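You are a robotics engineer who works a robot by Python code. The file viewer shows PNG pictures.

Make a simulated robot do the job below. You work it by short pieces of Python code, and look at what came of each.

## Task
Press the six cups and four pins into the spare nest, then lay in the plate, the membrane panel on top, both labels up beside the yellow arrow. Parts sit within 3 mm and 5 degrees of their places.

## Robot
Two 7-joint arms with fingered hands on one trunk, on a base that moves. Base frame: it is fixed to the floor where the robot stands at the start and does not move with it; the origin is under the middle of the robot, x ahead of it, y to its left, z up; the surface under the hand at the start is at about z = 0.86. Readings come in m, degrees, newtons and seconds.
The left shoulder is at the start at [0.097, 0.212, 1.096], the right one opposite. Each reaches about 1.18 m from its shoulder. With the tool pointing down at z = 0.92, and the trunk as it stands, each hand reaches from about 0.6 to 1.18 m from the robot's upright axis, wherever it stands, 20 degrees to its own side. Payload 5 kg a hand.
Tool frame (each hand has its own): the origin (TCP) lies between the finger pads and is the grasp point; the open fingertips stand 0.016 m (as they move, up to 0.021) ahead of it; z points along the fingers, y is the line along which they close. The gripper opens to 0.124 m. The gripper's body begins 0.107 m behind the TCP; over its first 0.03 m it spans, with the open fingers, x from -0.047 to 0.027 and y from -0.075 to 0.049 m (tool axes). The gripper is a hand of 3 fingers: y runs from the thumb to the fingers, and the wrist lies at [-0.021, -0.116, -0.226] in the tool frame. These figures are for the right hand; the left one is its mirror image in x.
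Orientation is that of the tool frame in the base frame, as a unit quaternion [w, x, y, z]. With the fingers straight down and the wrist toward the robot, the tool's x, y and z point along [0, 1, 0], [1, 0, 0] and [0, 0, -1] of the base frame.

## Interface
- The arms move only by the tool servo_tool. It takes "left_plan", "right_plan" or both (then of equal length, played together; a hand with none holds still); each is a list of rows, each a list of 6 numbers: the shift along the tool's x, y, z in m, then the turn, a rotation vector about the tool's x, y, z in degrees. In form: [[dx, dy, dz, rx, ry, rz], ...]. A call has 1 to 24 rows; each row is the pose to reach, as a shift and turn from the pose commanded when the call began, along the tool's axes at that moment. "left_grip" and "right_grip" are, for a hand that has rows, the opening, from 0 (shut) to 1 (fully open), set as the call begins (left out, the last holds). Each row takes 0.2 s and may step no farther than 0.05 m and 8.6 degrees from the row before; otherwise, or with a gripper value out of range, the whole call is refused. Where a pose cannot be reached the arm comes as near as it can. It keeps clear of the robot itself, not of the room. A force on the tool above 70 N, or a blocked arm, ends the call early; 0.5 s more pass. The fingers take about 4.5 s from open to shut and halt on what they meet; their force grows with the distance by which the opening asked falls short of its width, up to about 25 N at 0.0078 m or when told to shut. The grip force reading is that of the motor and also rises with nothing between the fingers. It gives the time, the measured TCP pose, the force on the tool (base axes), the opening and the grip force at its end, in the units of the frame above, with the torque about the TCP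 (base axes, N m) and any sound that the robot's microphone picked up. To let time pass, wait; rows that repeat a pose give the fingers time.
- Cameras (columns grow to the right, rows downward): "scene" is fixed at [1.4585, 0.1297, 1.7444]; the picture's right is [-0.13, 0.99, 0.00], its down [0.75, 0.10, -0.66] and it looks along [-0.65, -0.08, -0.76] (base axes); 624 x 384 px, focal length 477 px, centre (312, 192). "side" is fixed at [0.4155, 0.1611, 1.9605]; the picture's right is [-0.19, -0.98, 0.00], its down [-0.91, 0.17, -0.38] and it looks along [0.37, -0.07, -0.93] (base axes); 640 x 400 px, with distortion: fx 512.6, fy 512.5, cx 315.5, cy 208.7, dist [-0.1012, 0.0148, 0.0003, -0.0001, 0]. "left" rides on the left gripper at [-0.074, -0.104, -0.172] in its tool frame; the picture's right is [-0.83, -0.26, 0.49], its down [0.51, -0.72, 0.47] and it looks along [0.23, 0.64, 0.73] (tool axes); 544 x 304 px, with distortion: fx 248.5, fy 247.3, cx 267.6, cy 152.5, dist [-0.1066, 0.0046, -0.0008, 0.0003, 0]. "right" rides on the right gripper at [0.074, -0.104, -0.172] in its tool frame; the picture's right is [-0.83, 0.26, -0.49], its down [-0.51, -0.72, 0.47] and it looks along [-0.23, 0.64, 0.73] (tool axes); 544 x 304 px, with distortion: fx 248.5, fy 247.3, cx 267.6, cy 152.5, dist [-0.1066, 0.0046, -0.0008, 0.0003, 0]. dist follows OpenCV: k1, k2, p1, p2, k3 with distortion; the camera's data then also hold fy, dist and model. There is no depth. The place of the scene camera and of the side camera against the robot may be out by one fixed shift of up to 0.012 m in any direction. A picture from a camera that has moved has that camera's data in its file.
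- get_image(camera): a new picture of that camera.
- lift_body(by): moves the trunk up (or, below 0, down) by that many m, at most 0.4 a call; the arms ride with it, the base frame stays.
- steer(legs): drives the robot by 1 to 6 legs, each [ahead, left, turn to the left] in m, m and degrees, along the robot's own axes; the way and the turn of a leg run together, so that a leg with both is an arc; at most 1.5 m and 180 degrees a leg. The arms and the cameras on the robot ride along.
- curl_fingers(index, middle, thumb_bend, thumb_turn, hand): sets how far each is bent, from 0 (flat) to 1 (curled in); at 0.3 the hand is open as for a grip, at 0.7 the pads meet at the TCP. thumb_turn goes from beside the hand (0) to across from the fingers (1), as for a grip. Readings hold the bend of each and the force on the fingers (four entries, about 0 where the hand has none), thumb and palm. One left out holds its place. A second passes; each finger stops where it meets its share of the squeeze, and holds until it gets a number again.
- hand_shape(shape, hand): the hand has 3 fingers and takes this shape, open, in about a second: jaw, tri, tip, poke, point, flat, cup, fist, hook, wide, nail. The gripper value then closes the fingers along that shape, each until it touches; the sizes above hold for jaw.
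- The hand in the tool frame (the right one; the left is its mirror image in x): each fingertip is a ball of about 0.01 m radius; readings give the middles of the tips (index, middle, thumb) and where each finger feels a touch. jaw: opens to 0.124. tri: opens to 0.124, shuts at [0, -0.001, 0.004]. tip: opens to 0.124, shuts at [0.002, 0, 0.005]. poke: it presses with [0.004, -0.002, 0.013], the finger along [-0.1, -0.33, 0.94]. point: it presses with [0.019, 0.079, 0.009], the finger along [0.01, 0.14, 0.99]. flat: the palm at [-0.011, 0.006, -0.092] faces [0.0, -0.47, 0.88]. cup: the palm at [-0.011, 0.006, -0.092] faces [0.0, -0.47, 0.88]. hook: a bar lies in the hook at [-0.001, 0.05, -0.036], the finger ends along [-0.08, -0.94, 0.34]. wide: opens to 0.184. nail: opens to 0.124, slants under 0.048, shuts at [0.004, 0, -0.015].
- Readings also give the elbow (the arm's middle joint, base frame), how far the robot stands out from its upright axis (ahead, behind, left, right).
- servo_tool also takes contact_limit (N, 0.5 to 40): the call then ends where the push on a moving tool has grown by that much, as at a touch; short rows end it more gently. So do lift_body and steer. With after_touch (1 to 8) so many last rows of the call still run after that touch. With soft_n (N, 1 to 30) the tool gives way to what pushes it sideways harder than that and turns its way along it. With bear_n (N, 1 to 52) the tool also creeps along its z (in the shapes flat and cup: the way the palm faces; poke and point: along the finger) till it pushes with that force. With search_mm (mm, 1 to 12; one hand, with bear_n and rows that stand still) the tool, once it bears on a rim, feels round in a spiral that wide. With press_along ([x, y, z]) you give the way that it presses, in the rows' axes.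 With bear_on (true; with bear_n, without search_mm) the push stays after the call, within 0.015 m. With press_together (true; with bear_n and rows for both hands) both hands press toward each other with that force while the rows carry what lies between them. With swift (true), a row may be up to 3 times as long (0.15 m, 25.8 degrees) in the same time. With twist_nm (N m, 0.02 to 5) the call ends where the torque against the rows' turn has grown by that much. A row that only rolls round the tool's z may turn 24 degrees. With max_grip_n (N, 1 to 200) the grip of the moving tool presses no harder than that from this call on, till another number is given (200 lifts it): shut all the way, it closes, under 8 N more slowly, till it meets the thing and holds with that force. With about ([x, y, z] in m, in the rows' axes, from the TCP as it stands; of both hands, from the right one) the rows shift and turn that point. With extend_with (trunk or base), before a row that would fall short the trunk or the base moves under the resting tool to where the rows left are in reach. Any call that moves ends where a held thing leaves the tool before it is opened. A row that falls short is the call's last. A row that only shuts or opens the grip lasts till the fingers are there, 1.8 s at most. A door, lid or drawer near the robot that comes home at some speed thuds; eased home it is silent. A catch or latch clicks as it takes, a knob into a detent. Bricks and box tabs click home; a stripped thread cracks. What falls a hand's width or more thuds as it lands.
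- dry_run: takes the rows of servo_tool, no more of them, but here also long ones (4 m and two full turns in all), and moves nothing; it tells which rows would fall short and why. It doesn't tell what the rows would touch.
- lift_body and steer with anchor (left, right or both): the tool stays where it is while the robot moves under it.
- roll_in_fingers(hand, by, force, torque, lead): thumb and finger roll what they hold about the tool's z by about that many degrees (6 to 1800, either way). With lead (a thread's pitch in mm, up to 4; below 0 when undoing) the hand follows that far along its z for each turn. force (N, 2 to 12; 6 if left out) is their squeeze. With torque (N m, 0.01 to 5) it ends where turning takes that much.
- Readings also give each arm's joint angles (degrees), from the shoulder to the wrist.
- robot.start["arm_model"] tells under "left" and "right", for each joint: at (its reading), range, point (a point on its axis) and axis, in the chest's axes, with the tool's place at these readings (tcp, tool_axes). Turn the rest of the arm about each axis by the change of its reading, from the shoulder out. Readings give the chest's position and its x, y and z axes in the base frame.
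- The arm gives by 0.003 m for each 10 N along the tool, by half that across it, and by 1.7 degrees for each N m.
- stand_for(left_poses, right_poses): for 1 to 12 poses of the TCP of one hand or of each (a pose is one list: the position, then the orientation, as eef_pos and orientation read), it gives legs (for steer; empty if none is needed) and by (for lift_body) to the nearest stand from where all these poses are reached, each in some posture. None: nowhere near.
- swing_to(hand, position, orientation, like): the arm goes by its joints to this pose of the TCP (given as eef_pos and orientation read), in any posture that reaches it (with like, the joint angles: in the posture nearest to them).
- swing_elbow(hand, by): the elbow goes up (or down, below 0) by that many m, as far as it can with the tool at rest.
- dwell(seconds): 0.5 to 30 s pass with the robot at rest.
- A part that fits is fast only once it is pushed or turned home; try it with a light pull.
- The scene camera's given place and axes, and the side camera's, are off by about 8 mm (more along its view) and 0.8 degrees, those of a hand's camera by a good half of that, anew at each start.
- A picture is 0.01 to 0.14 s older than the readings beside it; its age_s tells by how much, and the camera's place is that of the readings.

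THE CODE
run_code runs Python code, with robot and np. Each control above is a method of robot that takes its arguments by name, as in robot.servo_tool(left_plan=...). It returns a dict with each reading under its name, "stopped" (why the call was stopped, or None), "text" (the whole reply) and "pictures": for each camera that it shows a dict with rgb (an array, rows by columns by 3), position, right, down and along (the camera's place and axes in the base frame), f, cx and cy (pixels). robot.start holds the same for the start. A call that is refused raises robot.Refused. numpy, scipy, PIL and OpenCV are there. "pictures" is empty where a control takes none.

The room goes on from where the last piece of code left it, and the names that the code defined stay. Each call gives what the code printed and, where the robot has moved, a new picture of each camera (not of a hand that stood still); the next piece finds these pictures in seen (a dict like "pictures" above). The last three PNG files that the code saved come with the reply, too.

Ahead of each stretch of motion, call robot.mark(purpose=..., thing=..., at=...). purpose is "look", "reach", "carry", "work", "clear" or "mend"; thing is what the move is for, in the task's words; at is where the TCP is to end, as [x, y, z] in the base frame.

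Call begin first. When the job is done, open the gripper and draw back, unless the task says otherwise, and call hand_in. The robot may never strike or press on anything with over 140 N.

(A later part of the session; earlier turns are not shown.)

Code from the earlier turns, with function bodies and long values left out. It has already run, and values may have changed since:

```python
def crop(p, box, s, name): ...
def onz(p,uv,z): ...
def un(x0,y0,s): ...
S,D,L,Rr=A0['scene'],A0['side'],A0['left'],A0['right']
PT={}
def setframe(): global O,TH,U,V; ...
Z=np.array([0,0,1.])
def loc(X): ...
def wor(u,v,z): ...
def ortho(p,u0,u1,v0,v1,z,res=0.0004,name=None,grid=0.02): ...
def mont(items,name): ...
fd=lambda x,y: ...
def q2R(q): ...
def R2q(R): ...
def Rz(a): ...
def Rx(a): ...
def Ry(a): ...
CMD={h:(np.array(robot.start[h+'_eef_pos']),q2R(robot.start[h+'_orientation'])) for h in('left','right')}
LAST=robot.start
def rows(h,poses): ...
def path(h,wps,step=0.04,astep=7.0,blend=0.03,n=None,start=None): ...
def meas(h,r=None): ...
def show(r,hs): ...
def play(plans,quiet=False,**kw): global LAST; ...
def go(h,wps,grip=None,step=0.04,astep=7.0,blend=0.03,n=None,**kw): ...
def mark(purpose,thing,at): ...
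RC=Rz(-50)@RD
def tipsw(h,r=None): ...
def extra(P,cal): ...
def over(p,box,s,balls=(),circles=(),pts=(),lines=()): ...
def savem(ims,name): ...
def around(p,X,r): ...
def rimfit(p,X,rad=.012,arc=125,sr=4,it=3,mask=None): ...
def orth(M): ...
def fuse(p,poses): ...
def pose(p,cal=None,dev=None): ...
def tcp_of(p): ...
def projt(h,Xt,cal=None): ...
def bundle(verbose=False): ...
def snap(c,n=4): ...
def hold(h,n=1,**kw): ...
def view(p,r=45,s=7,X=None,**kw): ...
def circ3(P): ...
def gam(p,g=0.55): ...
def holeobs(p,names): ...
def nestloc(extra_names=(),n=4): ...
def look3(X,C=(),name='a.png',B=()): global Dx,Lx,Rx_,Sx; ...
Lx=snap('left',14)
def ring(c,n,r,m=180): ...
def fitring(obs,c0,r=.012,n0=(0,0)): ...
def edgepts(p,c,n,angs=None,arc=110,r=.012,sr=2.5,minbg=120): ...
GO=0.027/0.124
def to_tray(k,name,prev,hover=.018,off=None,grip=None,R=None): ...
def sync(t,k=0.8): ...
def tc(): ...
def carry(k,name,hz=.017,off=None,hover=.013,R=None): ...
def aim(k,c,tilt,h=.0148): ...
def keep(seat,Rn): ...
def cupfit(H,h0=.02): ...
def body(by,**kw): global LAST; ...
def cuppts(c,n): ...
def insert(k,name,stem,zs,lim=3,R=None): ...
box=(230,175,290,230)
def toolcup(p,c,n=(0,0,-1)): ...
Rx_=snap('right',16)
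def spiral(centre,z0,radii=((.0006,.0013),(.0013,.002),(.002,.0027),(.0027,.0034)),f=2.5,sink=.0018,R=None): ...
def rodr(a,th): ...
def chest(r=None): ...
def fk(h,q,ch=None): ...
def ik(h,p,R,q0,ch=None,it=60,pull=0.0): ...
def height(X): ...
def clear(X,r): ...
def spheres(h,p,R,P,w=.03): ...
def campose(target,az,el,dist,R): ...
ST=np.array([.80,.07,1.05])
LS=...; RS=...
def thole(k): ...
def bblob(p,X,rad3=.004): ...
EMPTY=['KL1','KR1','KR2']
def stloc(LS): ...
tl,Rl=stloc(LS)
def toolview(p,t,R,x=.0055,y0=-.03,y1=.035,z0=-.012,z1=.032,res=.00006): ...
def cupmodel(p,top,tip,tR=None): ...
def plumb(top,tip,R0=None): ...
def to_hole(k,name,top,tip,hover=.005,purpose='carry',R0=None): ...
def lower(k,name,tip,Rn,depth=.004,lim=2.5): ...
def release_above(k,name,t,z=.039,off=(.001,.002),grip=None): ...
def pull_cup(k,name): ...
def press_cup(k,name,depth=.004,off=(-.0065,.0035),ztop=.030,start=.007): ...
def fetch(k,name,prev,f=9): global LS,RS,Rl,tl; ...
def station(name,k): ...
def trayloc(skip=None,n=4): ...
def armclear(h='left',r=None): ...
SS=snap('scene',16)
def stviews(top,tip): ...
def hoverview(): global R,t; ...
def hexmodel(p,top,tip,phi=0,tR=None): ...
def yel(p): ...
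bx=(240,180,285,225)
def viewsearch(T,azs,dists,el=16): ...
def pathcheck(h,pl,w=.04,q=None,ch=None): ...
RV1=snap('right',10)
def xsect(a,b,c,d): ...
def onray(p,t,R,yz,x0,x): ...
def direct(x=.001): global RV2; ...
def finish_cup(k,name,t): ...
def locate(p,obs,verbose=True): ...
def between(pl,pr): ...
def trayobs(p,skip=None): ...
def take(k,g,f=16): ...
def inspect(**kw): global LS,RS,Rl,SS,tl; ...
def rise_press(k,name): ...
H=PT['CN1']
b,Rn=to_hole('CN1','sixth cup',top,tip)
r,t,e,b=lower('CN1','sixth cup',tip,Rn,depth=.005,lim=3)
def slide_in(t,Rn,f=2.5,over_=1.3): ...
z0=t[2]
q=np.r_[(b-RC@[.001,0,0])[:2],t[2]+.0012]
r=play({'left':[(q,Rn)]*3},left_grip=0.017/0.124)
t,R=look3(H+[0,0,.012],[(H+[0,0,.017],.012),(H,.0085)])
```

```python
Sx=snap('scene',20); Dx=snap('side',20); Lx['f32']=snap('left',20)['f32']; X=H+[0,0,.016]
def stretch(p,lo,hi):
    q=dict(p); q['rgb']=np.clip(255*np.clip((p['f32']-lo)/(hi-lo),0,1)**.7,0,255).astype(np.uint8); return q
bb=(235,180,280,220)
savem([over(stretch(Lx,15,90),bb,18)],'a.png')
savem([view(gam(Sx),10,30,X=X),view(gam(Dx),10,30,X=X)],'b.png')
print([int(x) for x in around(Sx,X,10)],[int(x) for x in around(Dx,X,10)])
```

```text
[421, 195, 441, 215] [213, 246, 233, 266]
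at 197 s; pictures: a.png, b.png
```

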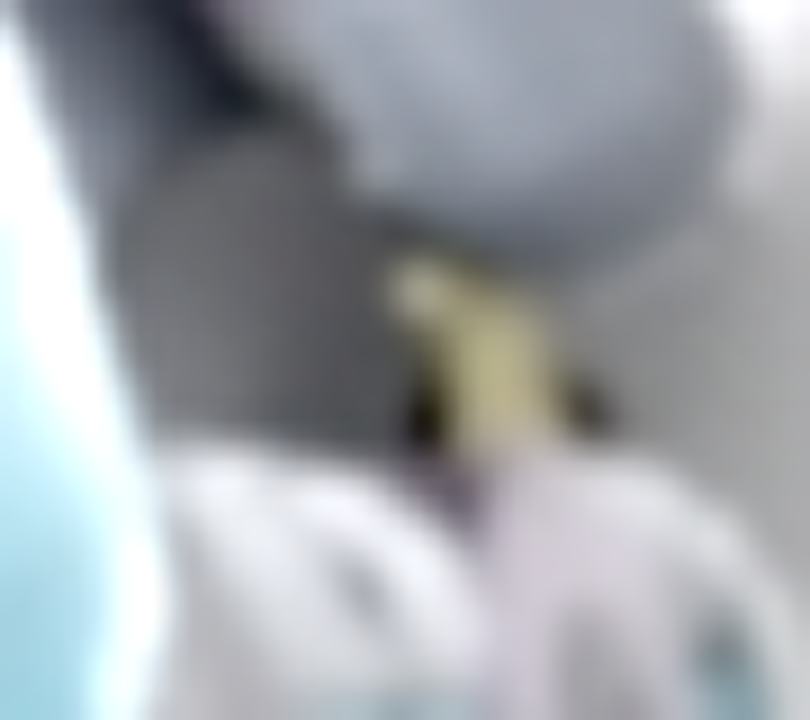

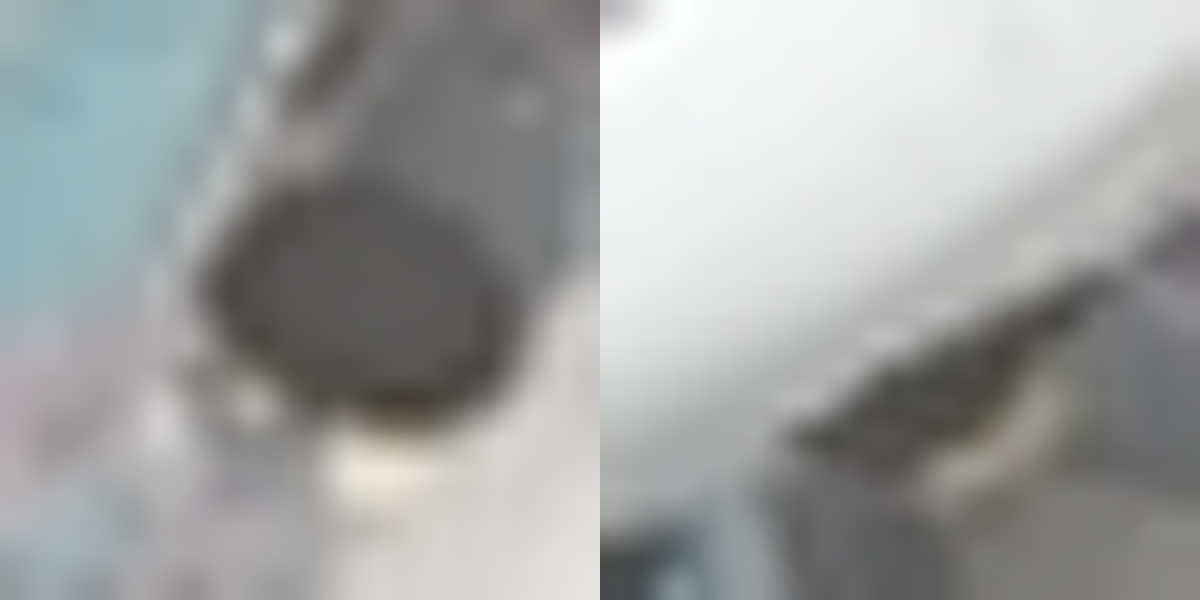

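```python
obs=[(Sx,[un(421,195,30)(*q) for q in [(200,280),(250,355),(320,412),(400,430),(480,410),(525,335),(500,255),(420,195),(330,180),(250,205)]]),
(Dx,[un(213,246,30)(q[0]-600,q[1]) for q in [(930,462),(985,425),(1040,355),(1085,300)]]),
(Lx,[un(235,180,18)(*q) for q in [(115,235),(170,170),(250,128),(385,290),(405,400)]])]
c,n,e=fitring(obs,H+[.002,.002,.023],r=.0118); print((c-H)*1000,n,np.degrees(np.arccos(n[2])),np.round(e,2))
print('tool top',RC.T@(c-H)*1000,'tip',RC.T@(c-.0253*n-H)*1000)
t,R=tcp_of(Lx); tp=R.T@(c-t)*1000; ti=R.T@(c-.0253*n-t)*1000
savem([over(stretch(Lx,15,90),bb,12,pts=hexmodel(Lx,tp,ti,phi=10),circles=[(H,.007)]),view(gam(Sx),10,20,X=X,pts=cupmodel(Sx,tp,ti,(t,R))),view(gam(Dx),10,20,X=X,pts=cupmodel(Dx,tp,ti,(t,R)),circles=[(H,.007)])],'a.png')
```

```text
[ 0.9614  1.5798 21.9955] [0.1029 0.1609 0.9816] 11.007985794638847 [ 0.26 -0.3  -0.22 -0.23 -0.07  0.16  0.12 -0.23 -0.55 -0.49  0.26  0.07  0.03  0.99 -0.28 -0.03  0.29 -1.25  0.1 ]
tool top [  1.7519  -0.5922 -21.9955] tip [-2.8579  0.8528  2.839 ]
at 197 s; pictures: a.png
```

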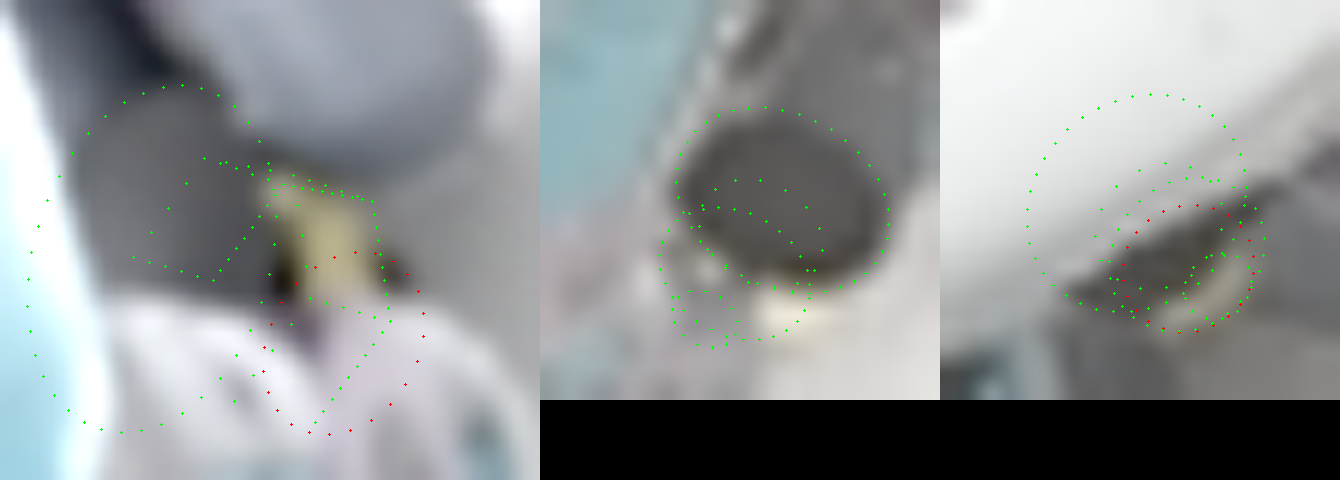

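```python
p0=CMD['left'][0]+RC@[.0015,0,0]
r=play({'left':[(p0+[0,0,z],Rn) for z in (.0005,.001,.002,.003)]},left_grip=0.028/0.124)
t,R=look3(H+[0,0,.012],[(H+[0,0,.017],.012),(H,.0085)]); print(R.T@(H-t))
```

```text
t=198.3 left pos[0.7454 0.2973 0.919 ] err[-0.799   0.7185 -0.4191] rot[0.17 0.36 0.28] F[0.1, 0.2, 0.1] T[0.02, -0.01, -0.02] w=0.0295 gf=0.1 ff=[0.0, 0.0, 0.0, 0.0, 0.0, 0.1] stop=None
    {"left joints allow a turn about the tool's z of": [160.0, -170.0]}
located [0.7469 0.2971 0.9185] minus cmd [ 0.748   0.4701 -0.9603] res px [0.15 0.43 0.48]
  features ['PRn', 'PNr', 'SN1']
[0.0047 0.0015 0.0197]
at 198 s; pictures: scene, left, side, a.png
```

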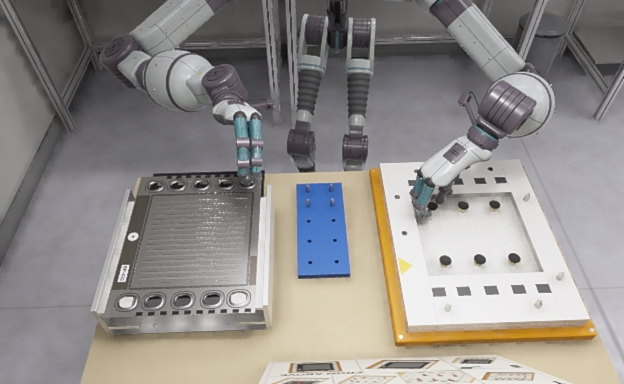

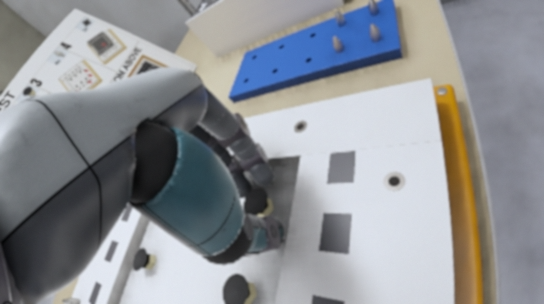

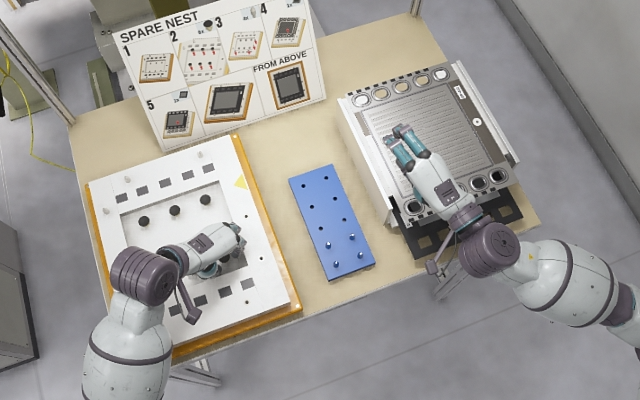

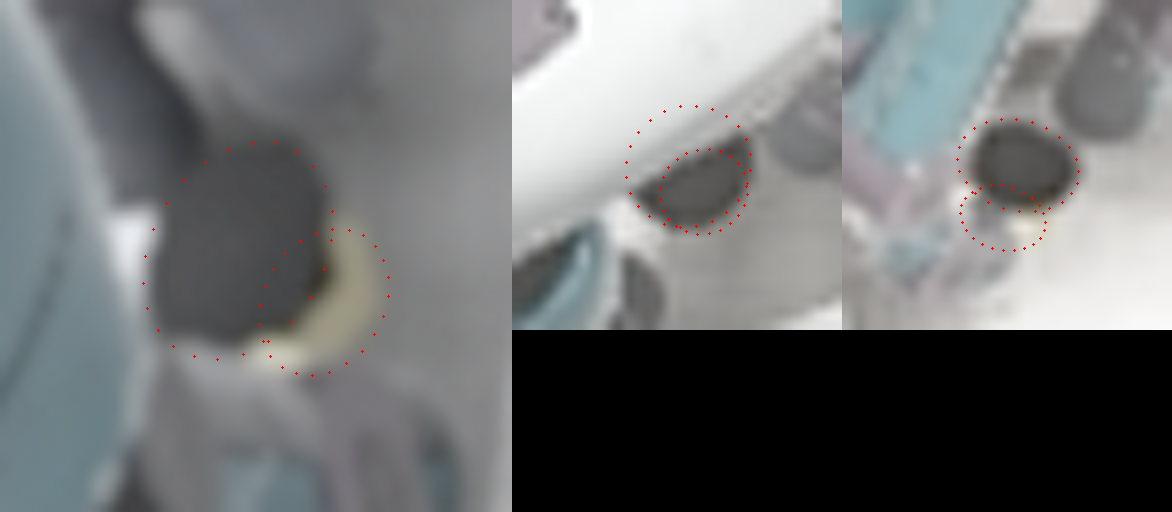

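```python
ok=rise_press('CN1','sixth cup'); print(ok)
Lq=snap('left',14); ob=[(PT[k],uv) for k,uv in holeobs(Lq,['PRn','PNr','SN1'])]+trayobs(Lq); locate(Lq,ob)
ZT=PT['Tfl'][2]
def pinpts(k,z0=None):
    b=np.r_[PT[k][:2],ZT]; return [ring(b,Z,.006,16),ring(b+[0,0,.014],Z,.006,16),ring(b+[0,0,.025],Z,.002,8)]
savem([over(gam(Lq,.7),(318,0,398,66),9),over(gam(Lq,.7),(318,0,398,66),9,pts=sum([pinpts(k) for k in('QL1','QL2','QR1')],[]))],'a.png')
crop(RV1,(35,45,85,95),14,'b.png')
```

```text
t=199.3 left pos[0.7494 0.2982 0.9355] err[ 0.2267 -0.0994 -0.5761] rot[-0.07 -0.15  0.24] F[0.4, 0.8, 0.6] T[-0.02, 0.0, -0.02] w=0.0294 gf=0.0 ff=[0.0, 0.1, 0.0, 0.0, 0.0, 0.1] stop=None
    {"left joints allow a turn about the tool's z of": [160.0, -170.0]}
t=202.4 left pos[0.7578 0.3087 0.9303] err[1.8072 1.4148 5.2239] rot[-0.28 -0.23  0.24] F[1.6, -2.1, 12.1] T[-0.16, 0.05, 0.02] w=0.0 gf=3.0 ff=[14.5, 0.1, 0.1, 0.0, 0.0, 0.1] stop=None
    {'left_touch': [[-0.0124, 0.0057, 0.0146], None, None], "left joints allow a turn about the tool's z of": [160.0, -180.0], 'heard': 'snap'}
located [0.7574 0.3067 0.929 ] minus cmd [ 1.4129 -0.6093  3.9384] res px [0.1  0.19 0.31 1.65]
  features ['PRn', 'PNr', 'SN1', 'SN2']
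   TCP over floor 29.938420406671938
t=204.5 left pos[0.7509 0.2977 0.9169] err[ 1.2768 -0.0632 -0.6761] rot[ 0.04 -0.11  0.24] F[-0.1, 0.3, -0.2] T[0.01, 0.0, 0.0] w=0.0264 gf=0.0 ff=[0.0, 0.1, 0.1, 0.0, 0.1, 0.0] stop=None
    {"left joints allow a turn about the tool's z of": [160.0, -170.0]}
t=205.8 left pos[0.751  0.2974 0.9171] err[ 1.3768 -0.3632 -0.4761] rot[ 0.04 -0.11  0.24] F[0.9, -1.0, -0.4] T[0.04, -0.01, 0.0] w=0.0172 gf=6.1 ff=[3.8, 1.0, 0.1, 0.0, 4.4, 0.0] stop=None
    {'left_mean force': [0.64, -0.85, -0.05], 'left_touch': [[-0.0051, 0.0118, 0.0019], [0.0089, 0.0104, 0.0019], [-0.0002, -0.0107, 0.0019]], 'right_mean force': [0.01, -0.01, -0.05], "left joints allow a turn about the tool's z of": [160.0, -170.0]}
t=206.7 left pos[0.7506 0.2988 0.9174] err[ 0.9768  1.0368 -2.7761] rot[ 0.15 -0.07  0.24] F[-0.7, -0.3, -3.7] T[0.01, 0.03, -0.01] w=0.0167 gf=8.9 ff=[5.8, 2.2, 0.0, 0.1, 6.5, 0.0] stop=None
    {'left_touch': [[-0.0052, 0.0116, 0.0031], [0.0093, 0.0109, 0.0032], [-0.0001, -0.0108, 0.0028]], "left joints allow a turn about the tool's z of": [160.0, -170.0]}
True
located [0.7512 0.298  0.9166] minus cmd [ 1.5831  0.2757 -3.547 ] res px [0.07 0.38 0.36 0.28 0.06 0.06 0.2  0.02 0.18]
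at 207 s; pictures: scene, left, side, a.png, b.png
```

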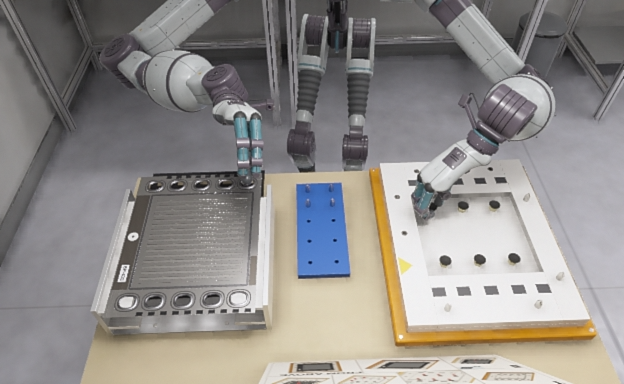

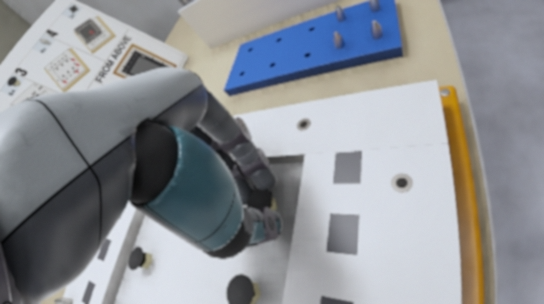

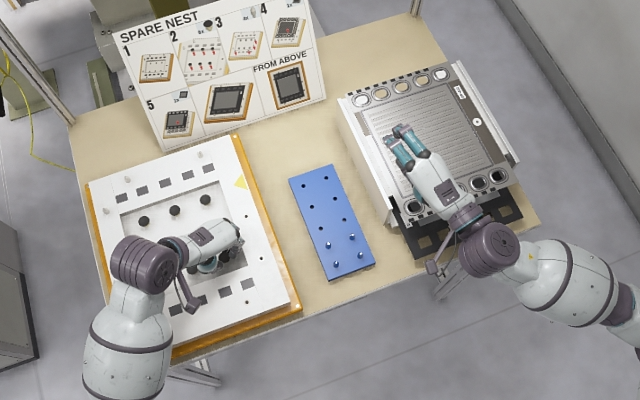

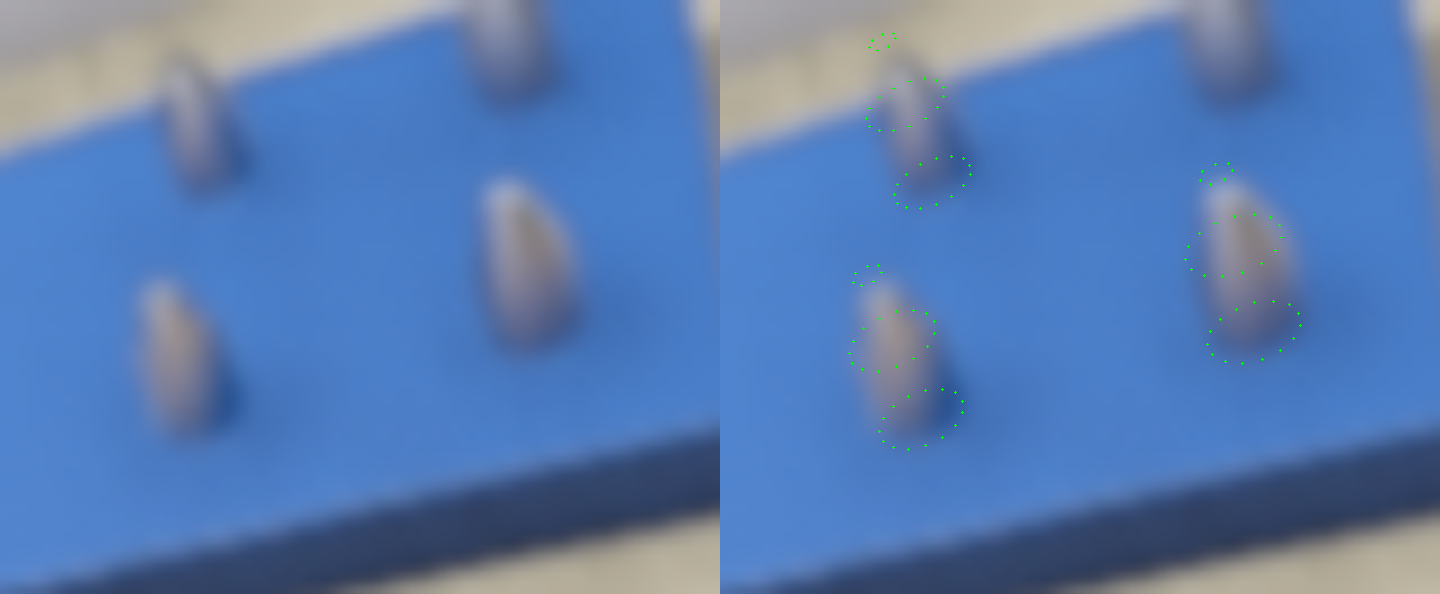

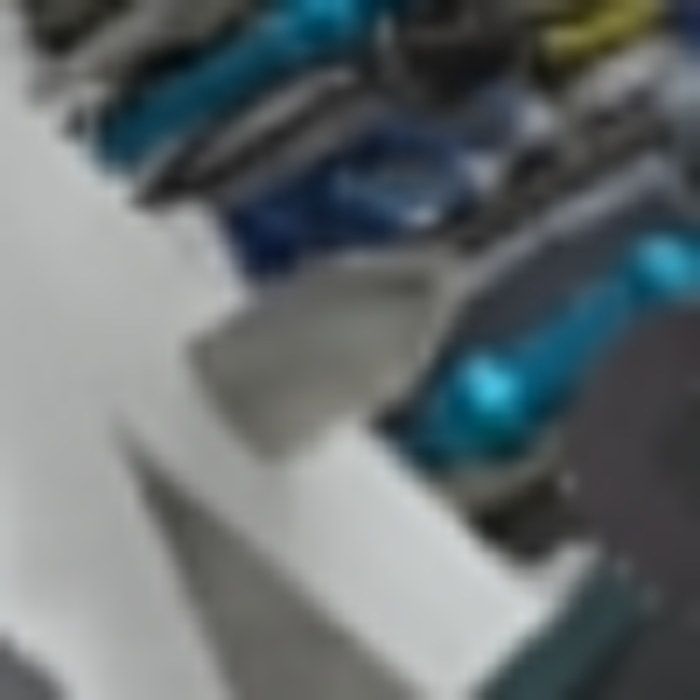

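```python
ZN=PT['PRn'][2]
bp=onz(RV1,un(35,45,14)(230,406),ZN); print(loc(bp))
fs=un(355,145,5); fd=un(70,120,4)
for nm,a,b_ in (('FLn',(853,273),(231,706)),('FLf',(1018,666),(148,366)),('FFl',(911,806),(232,242)),('FFr',(460,822),(520,143))):
    print(nm,loc(onz(S,fs(*a),ZN)),loc(onz(D,fd(*b_),ZN)))
c0=pose(RV1)[0]; d=(bp-c0)*[1,1,0]; d/=np.linalg.norm(d); Rv=np.c_[d,np.cross(-Z,d),-Z]
savem([toolview(gam(RV1,.8),bp+[0,0,.02],Rv,x=0,y0=-.015,y1=.015,res=.00006)],'a.png')
```

```text
[-0.0817  0.1376  0.9148]
FLn [-0.081   0.1392  0.9148] [-0.08    0.1388  0.9148]
FLf [0.1199 0.1384 0.9148] [0.1213 0.139  0.9148]
FFl [0.1777 0.0764 0.9148] [0.1779 0.0777 0.9148]
FFr [ 0.1779 -0.0937  0.9148] [ 0.1783 -0.0921  0.9148]
at 207 s; pictures: a.png
```

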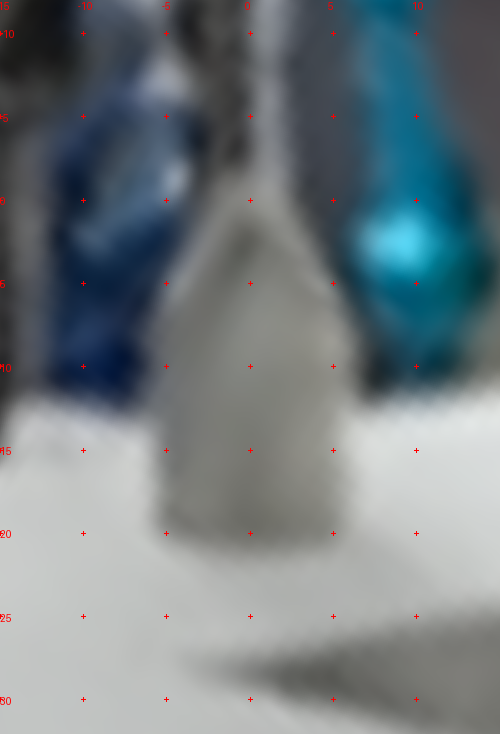

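```python
for k in('QL1','QL2','QR1','QR2'):
    print(k,loc(PT[k])); PT[k]=np.r_[PT[k][:2],ZT]
OFFQ=np.array([.0037,.004,.0168]); QO=0.015/0.124
def leave_and_reach(k,name,prev,open1):
    g=PT[k]-RC@OFFQ; p0,R0=CMD['left']
    mark('clear',prev,p0+[0,0,.015])
    play({'left':[(p0+[0,0,z],R0) for z in (-.001,-.001,0.001,.006,.015)]},left_grip=open1)
    mark('reach',name,g)
    pl=path('left',[(np.r_[p0[:2]+.08*(g-p0)[:2],.972],R0),(np.r_[g[:2]+.12*(p0-g)[:2],.965],RC),(g+[0,0,.027],RC)],step=0.033,blend=0.04)
    play({'left':pl},left_grip=QO); print(armclear(),between([CMD['left']],[CMD['right']]))
    return g
g=leave_and_reach('QR1','first pin','sixth cup',GO)
def pinpts(b,n=Z): return [ring(b,n,.006,16),ring(b+.012*n,n,.006,16),ring(b+.022*n,n,.0015,8)]
Lq,t,R=trayloc(None,8)
savem([over(gam(Lq,.6),(230,150,400,304),6,pts=sum([pinpts(PT[k]+[0,0,.001]) for k in('QL1','QL2','QR1','QR2')],[]))],'a.png')
```

```text
QL1 [-0.1147 -0.2897  0.8992]
QL2 [-0.1597 -0.29    0.8992]
QR1 [-0.1143 -0.3453  0.8992]
QR2 [-0.1595 -0.3461  0.8992]
t=209.0 left pos[0.7508 0.2985 0.934 ] err[ 1.1768  0.7368 -1.1761] rot[ 0.04 -0.11  0.24] F[0.0, 0.2, 0.0] T[-0.01, 0.0, 0.01] w=0.0258 gf=0.1 ff=[0.0, 0.0, 0.1, 0.0, 0.0, 0.0] stop=None
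    {"left joints allow a turn about the tool's z of": [160.0, -190.0]}
t=211.8 left pos[0.754  0.0241 0.9189] err[3.4906 0.3271 0.8666] rot[ 0.04 -0.11  0.24] F[0.0, -0.4, -0.2] T[0.01, -0.01, -0.02] w=0.0151 gf=0.0 ff=[0.0, 0.0, 0.0, 0.1, 0.0, 0.0] stop=None
    {"left joints allow a turn about the tool's z of": [130.0, -110.0]}
[0.164 0.052 0.058 0.057 0.08  0.183 0.15  0.333 0.195] [0.051]
located [0.7522 0.0242 0.9181] minus cmd [1.6497 0.4178 0.0541] res px [0.22 0.08 0.13]
at 212 s; pictures: scene, left, side, a.png
```

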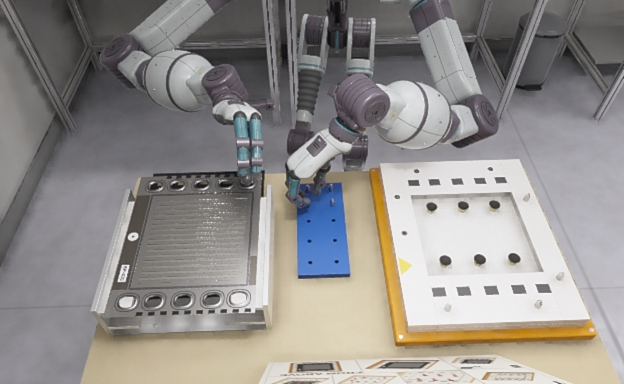

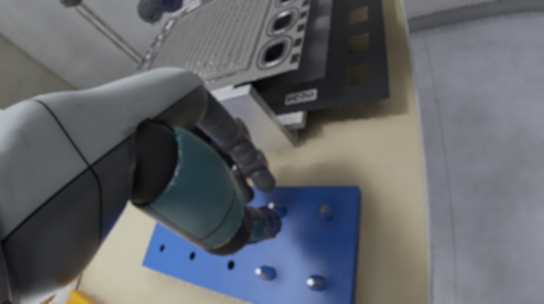

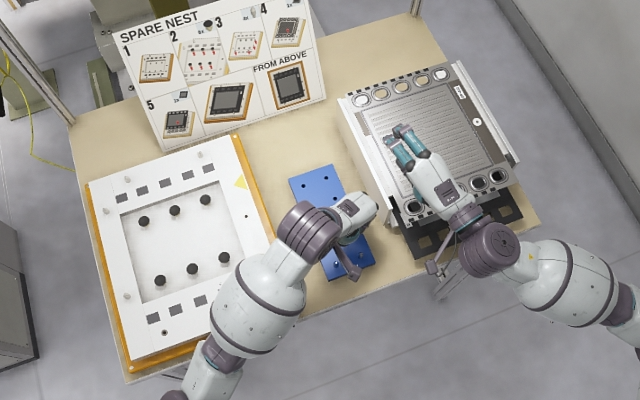

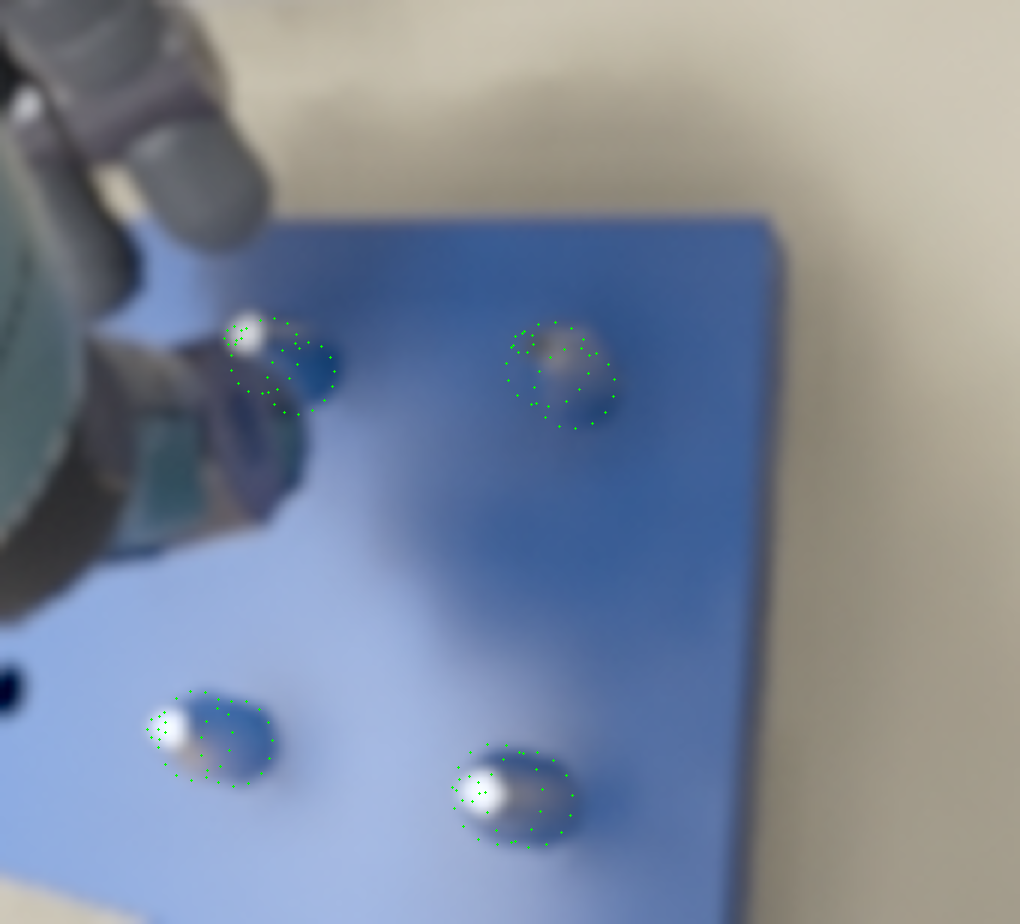

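```python
for k in('QL1','QL2','QR1','QR2'): PT[k]=PT[k]-.0004*U
g=PT['QR1']-RC@OFFQ
sync(t,.7)
r=play({'left':[(g+[0,0,z],RC) for z in (.02,.012,.005,.0015,0)]})
p,t,R=trayloc(None); print(R.T@(PT['QR1']-t))
r=hold('left',1,left_grip=0.0,max_grip_n=9); tc()
La,t,R=trayloc(None,8); print(R.T@(PT['QR1']-t)); Ra=snap('right',8)
savem([over(gam(La,.5),box,10,pts=pinpts(PT['QR1'])),over(gam(p,.5),box,10,pts=pinpts(PT['QR1']))],'a.png')
```

```text
t=213.2 left pos[0.7505 0.0243 0.8927] err[0.3847 0.5957 1.6666] rot[ 0.15 -0.07  0.24] F[0.2, 0.6, 4.9] T[0.04, 0.05, -0.03] w=0.0152 gf=0.0 ff=[0.0, 0.0, 0.0, 0.1, 4.3, 0.0] stop=None
    {'left_touch': [None, None, [-0.0038, -0.0235, 0.016]], "left joints allow a turn about the tool's z of": [130.0, -70.0]}
located [0.75   0.0242 0.8916] minus cmd [-0.0702  0.4696  0.6154] res px [0.11 0.06]
[0.0034 0.0044 0.0174]
t=214.6 left pos[0.7506 0.0241 0.8924] err[0.4847 0.3957 1.3666] rot[ 0.04 -0.11  0.24] F[0.4, -0.2, 3.6] T[-0.06, 0.03, 0.0] w=0.0033 gf=9.0 ff=[8.7, 1.2, 0.1, 0.0, 6.8, 0.0] stop=None
    {'left_mean force': [-0.45, 0.51, 4.48], 'left_touch': [[-0.0068, 0.0099, 0.0084], [0.008, 0.0073, 0.0034], [0.0014, -0.0017, 0.0042]], 'right_mean force': [0.1, 0.23, -0.1], "left joints allow a turn about the tool's z of": [130.0, -70.0]}
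   touch circle [0.1389 6.3157 5.7229] 8.3 tilt [-17.    7.6] tips [[-0.0087, 0.0126, 0.0049], [0.0165, 0.0083, 0.0042], [0.0014, -0.0103, 0.0032]]
located [0.7502 0.024  0.8914] minus cmd [0.0845 0.2915 0.3598] res px [0.17 0.06 0.05]
[0.0034 0.0042 0.0172]
at 215 s; pictures: scene, left, side, a.png
```

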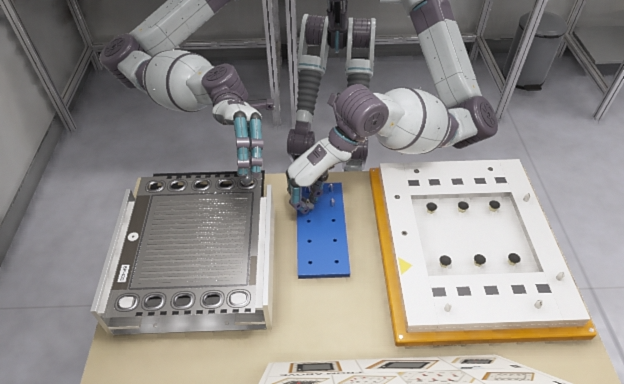

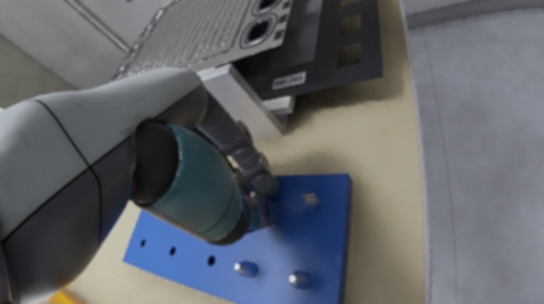

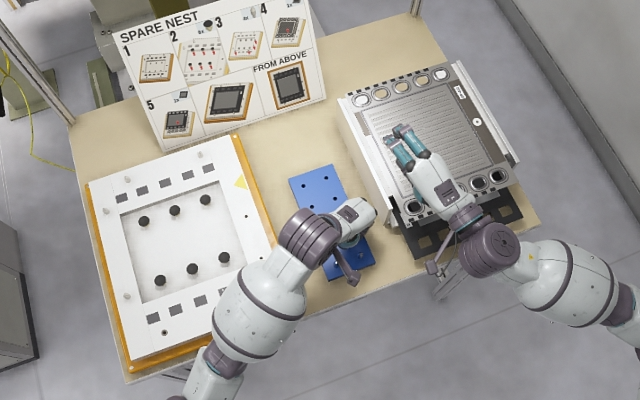

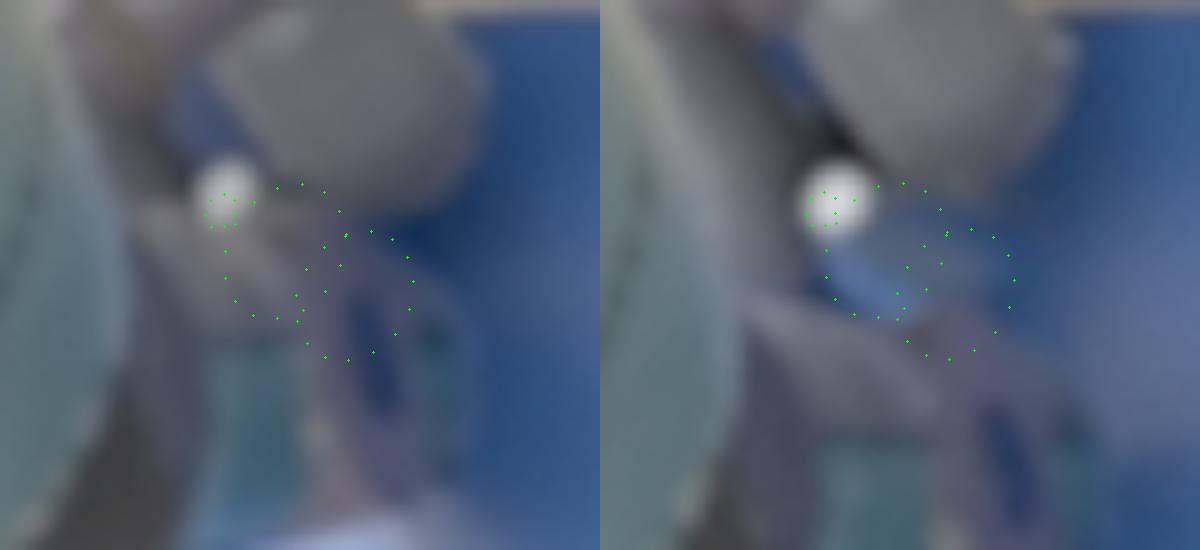

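```python
import inspect as _I
p0,R0=CMD['left']; mark('carry','first pin',PT['PRf']+[0,0,.023])
up=[(p0+[0,0,z],R0) for z in (.002,.005,.009,.014,.020)]
play({'left':up}); tc(); print(LAST['left_touch'])
p,t,R=trayloc(None,6); r_=snap('right',6)
X=t+R@[.004,.002,.012]
savem([view(gam(p,.5),30,10,X=X),view(gam(r_,.6),25,12,X=X)],'a.png')
```

```text
t=216.0 left pos[0.7508 0.024  0.9109] err[ 0.6847  0.2957 -0.1334] rot[ 0.04 -0.11  0.24] F[-0.8, -0.3, -0.1] T[-0.03, 0.01, 0.03] w=0.0028 gf=6.4 ff=[5.2, 2.3, 0.1, 0.1, 4.6, 0.0] stop=None
    {'left_touch': [[-0.0034, 0.0067, 0.0041], [0.0069, 0.0068, 0.004], [0.0014, -0.0012, 0.003]], "left joints allow a turn about the tool's z of": [130.0, -110.0]}
   touch circle [1.7697 4.4065 3.7391] 5.7 tilt [-0.6  7.5] tips [[-0.0087, 0.0126, 0.0049], [0.0158, 0.008, 0.0037], [0.0004, -0.0093, 0.0023]]
[[-0.0034, 0.0067, 0.0041], [0.0069, 0.0068, 0.004], [0.0014, -0.0012, 0.003]]
located [0.7502 0.0239 0.9106] minus cmd [ 0.0565  0.1491 -0.3842] res px [0.32 0.15 0.13]
at 216 s; pictures: scene, left, side, a.png
```

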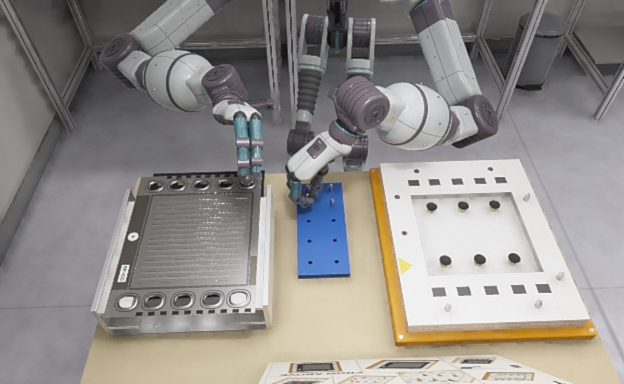

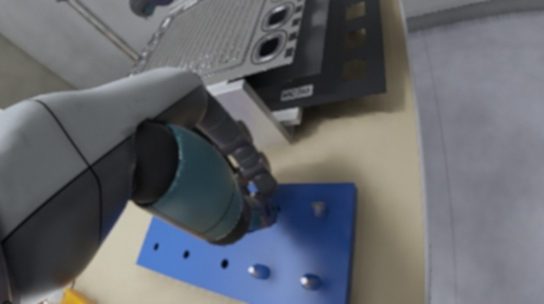

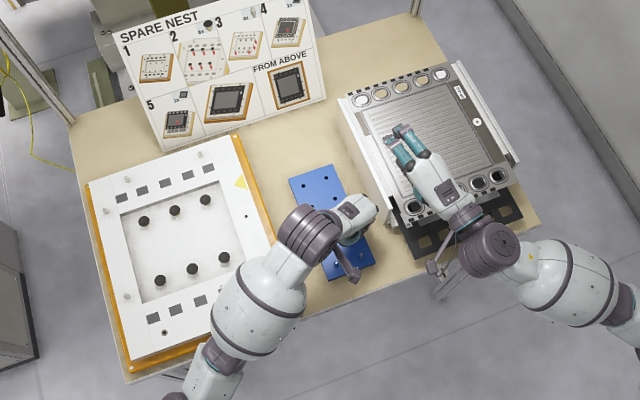

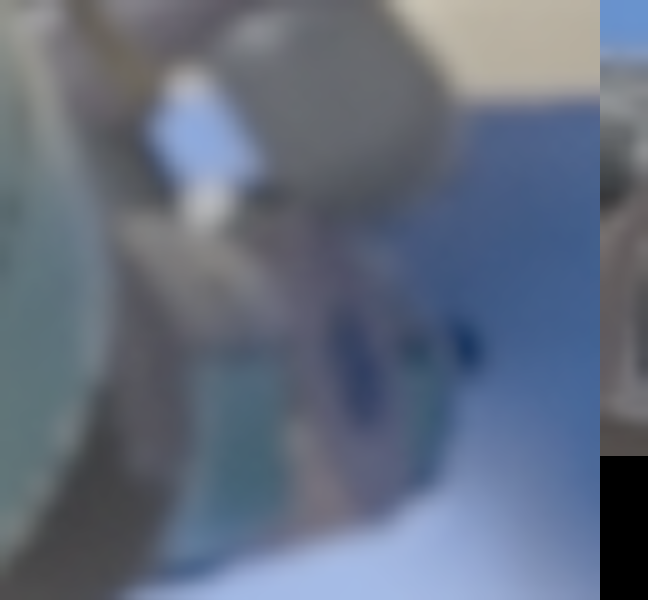

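```python
EMPTY.append('QR1')
p0,R0=CMD['left']
play({'left':path('left',[(p0+[0,0,.045],R0),(ST,RC)],step=.03,blend=.05)}); tc(); print(LAST['left_touch'])
inspect()
```

```text
t=218.1 left pos[0.7998 0.0708 1.0497] err[-0.2  0.8 -0.3] rot[ 0.04 -0.11  0.24] F[0.1, -0.5, 0.7] T[-0.01, 0.03, -0.01] w=0.0022 gf=6.0 ff=[4.7, 2.2, 0.0, 0.0, 3.6, 0.0] stop=None
    {'left_touch': [[-0.0029, 0.0074, 0.0061], [0.0072, 0.0059, 0.0039], [0.0007, -0.0011, 0.0035]], "left joints allow a turn about the tool's z of": [160.0, -190.0]}
   touch circle [1.7245 4.4169 4.5692] 5.7 tilt [-10.1  12.5] tips [[-0.0091, 0.0122, 0.0045], [0.0158, 0.008, 0.0037], [-0.0007, -0.0103, 0.0029]]
[[-0.0029, 0.0074, 0.0061], [0.0072, 0.0059, 0.0039], [0.0007, -0.0011, 0.0035]]
located [0.8013 0.0706 1.0484] minus cmd [ 1.3471  0.6306 -1.6444] res px [0.44 0.34 0.09 0.27 0.04 0.52]
located [ 0.8493 -0.0757  1.0708] minus cmd [-1.3544  0.0708 -0.2779] res px [0.29 0.1  0.21]
at 218 s; pictures: scene, left, side, a.png
```

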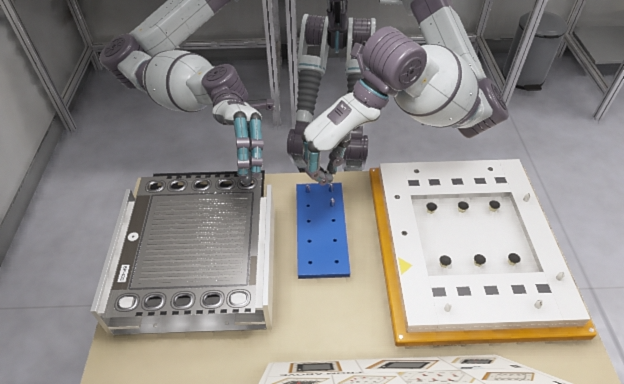

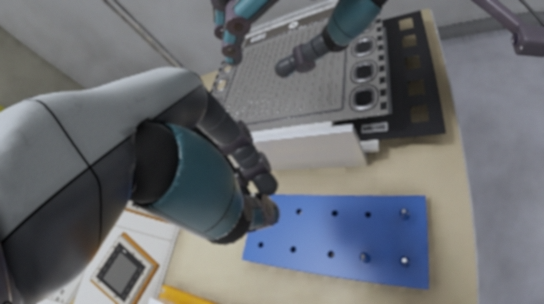

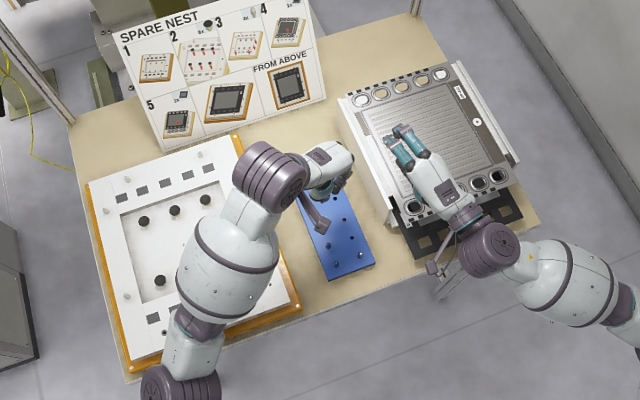

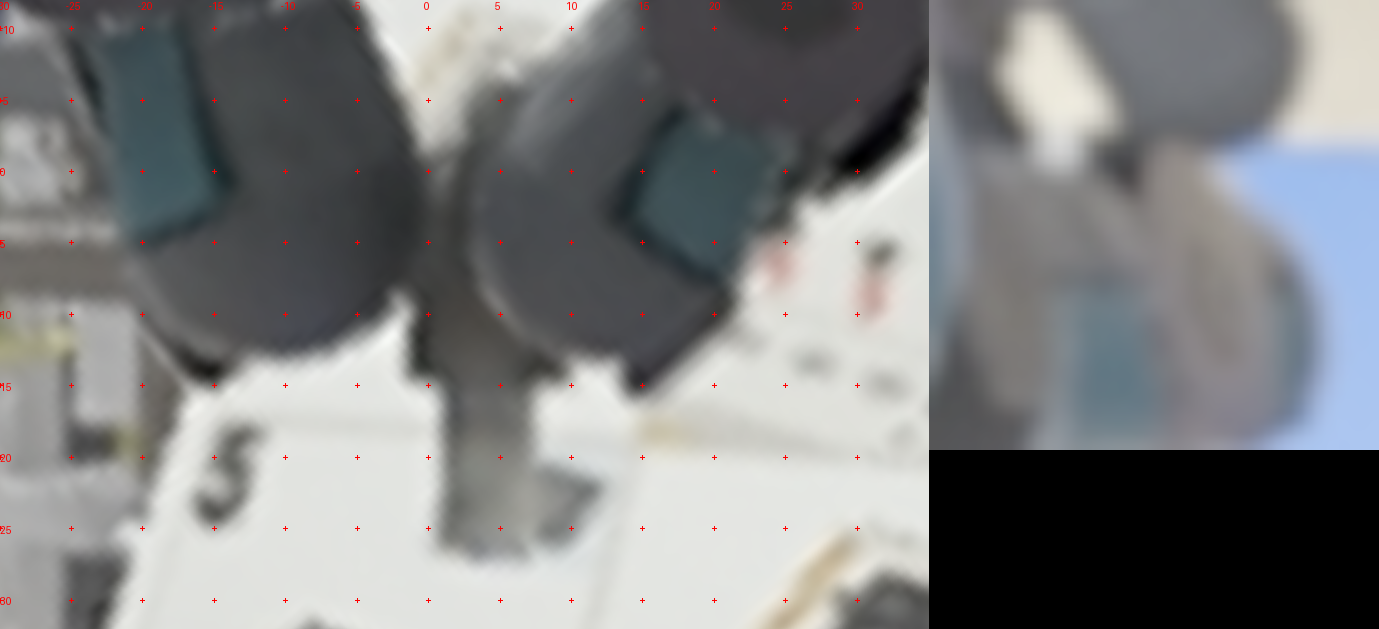

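```python
print(bx,box)
def pinmodel(p,top,tip,tR=None):
    t,R=tR or tcp_of(p); a=np.array(top,float)-tip; a/=np.linalg.norm(a); n=R@a; T=t+R@(np.array(tip)/1000); b=T+.012*n
    return pinpts(b,n)+[ring(T,n,.003,12)]
X=tl+Rl@[.002,.004,.018]
savem([view(gam(SS,.7),14,22,X=X),view(gam(SS,.7),14,22,X=X,pts=pinmodel(SS,(1.7,4.6,-6.2),(1.7,4,27.8),(tl,Rl))),over(gam(LS,.45),bx,12,pts=pinmodel(LS,(1.7,4.6,-6.2),(1.7,4,27.8)))],'a.png')
print(Rl.T@(pose(SS)[0]-tl),Rl.T@(pose(RS)[0]-tl))
```

```text
(240, 180, 285, 225) (230, 175, 290, 230)
[ 0.54    0.3668 -0.6853] [-0.2292  0.0073 -0.0077]
at 218 s; pictures: a.png
```

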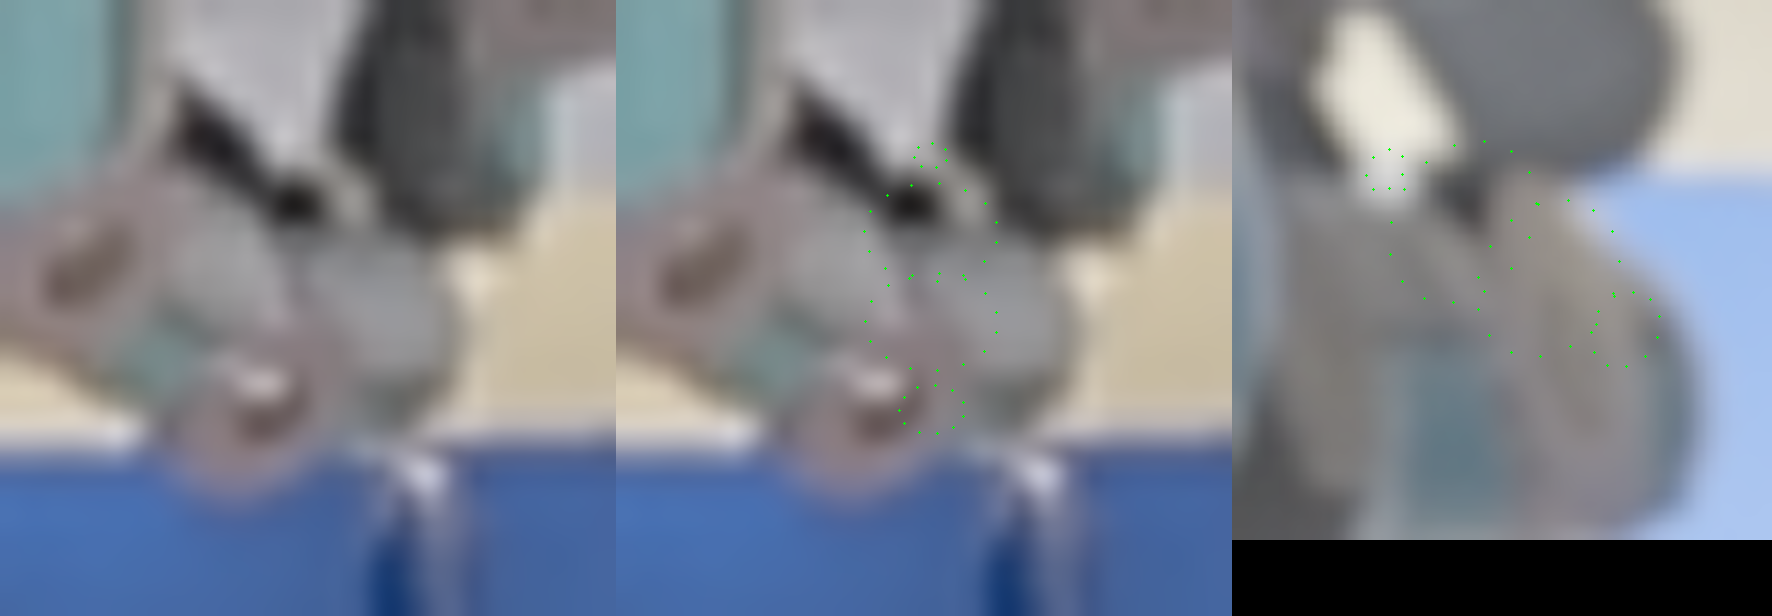

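```python
k='PRf'; name='first pin'; H=PT[k]; top=(3.0,4.3,-5.4); tip=(2.4,3.9,28.6)
b,Rn=to_hole(k,name,top,tip,hover=.004)
def pinhover():
    global t,R
    X=H+[0,0,.010]
    t,R=look3(X,[(H,.0065)],name='b.png'); print('stem off hole',(t+R@(np.array(tip)/1000)-H)*1000)
    ob=[(thole(k),bblob(Rx_,thole(k))) for k in ('KL1','KR1','KR2')]
    locate(Rx_,ob)
    savem([over(gam(Lx,.45),box,9,pts=pinmodel(Lx,top,tip),circles=[(H,.0037),(H,.007)]),view(gam(Rx_,.8),14,22,X=X),view(gam(Rx_,.8),14,22,X=X,pts=pinmodel(Rx_,top,tip,(t,R)),circles=[(H,.007)])],'b.png')
pinhover()
```

```text
t=220.4 left pos[0.8278 0.2431 0.946 ] err[-1.527   2.1742 -1.3524] rot[0.3  0.02 0.14] F[-0.7, 0.2, -0.4] T[0.02, -0.02, -0.01] w=0.0031 gf=6.4 ff=[5.6, 3.4, 0.1, 0.1, 4.0, 0.0] stop=None
    {'left_touch': [[-0.003, 0.0086, 0.0045], [0.0075, 0.0057, 0.0034], [0.0022, -0.0016, 0.0026]], "left joints allow a turn about the tool's z of": [150.0, -90.0]}
[0.4146, 0.4921, 0.9476]
located [0.8294 0.2419 0.9469] minus cmd [ 0.1013  0.9521 -0.4141] res px [0.06 0.03]
  features ['PRn', 'SF2']
stem off hole [0.1357 1.0738 3.5862]
located [ 0.8493 -0.0756  1.0709] minus cmd [-1.3048  0.1235 -0.1387] res px [0.3  0.06 0.23]
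at 220 s; pictures: scene, left, side
```

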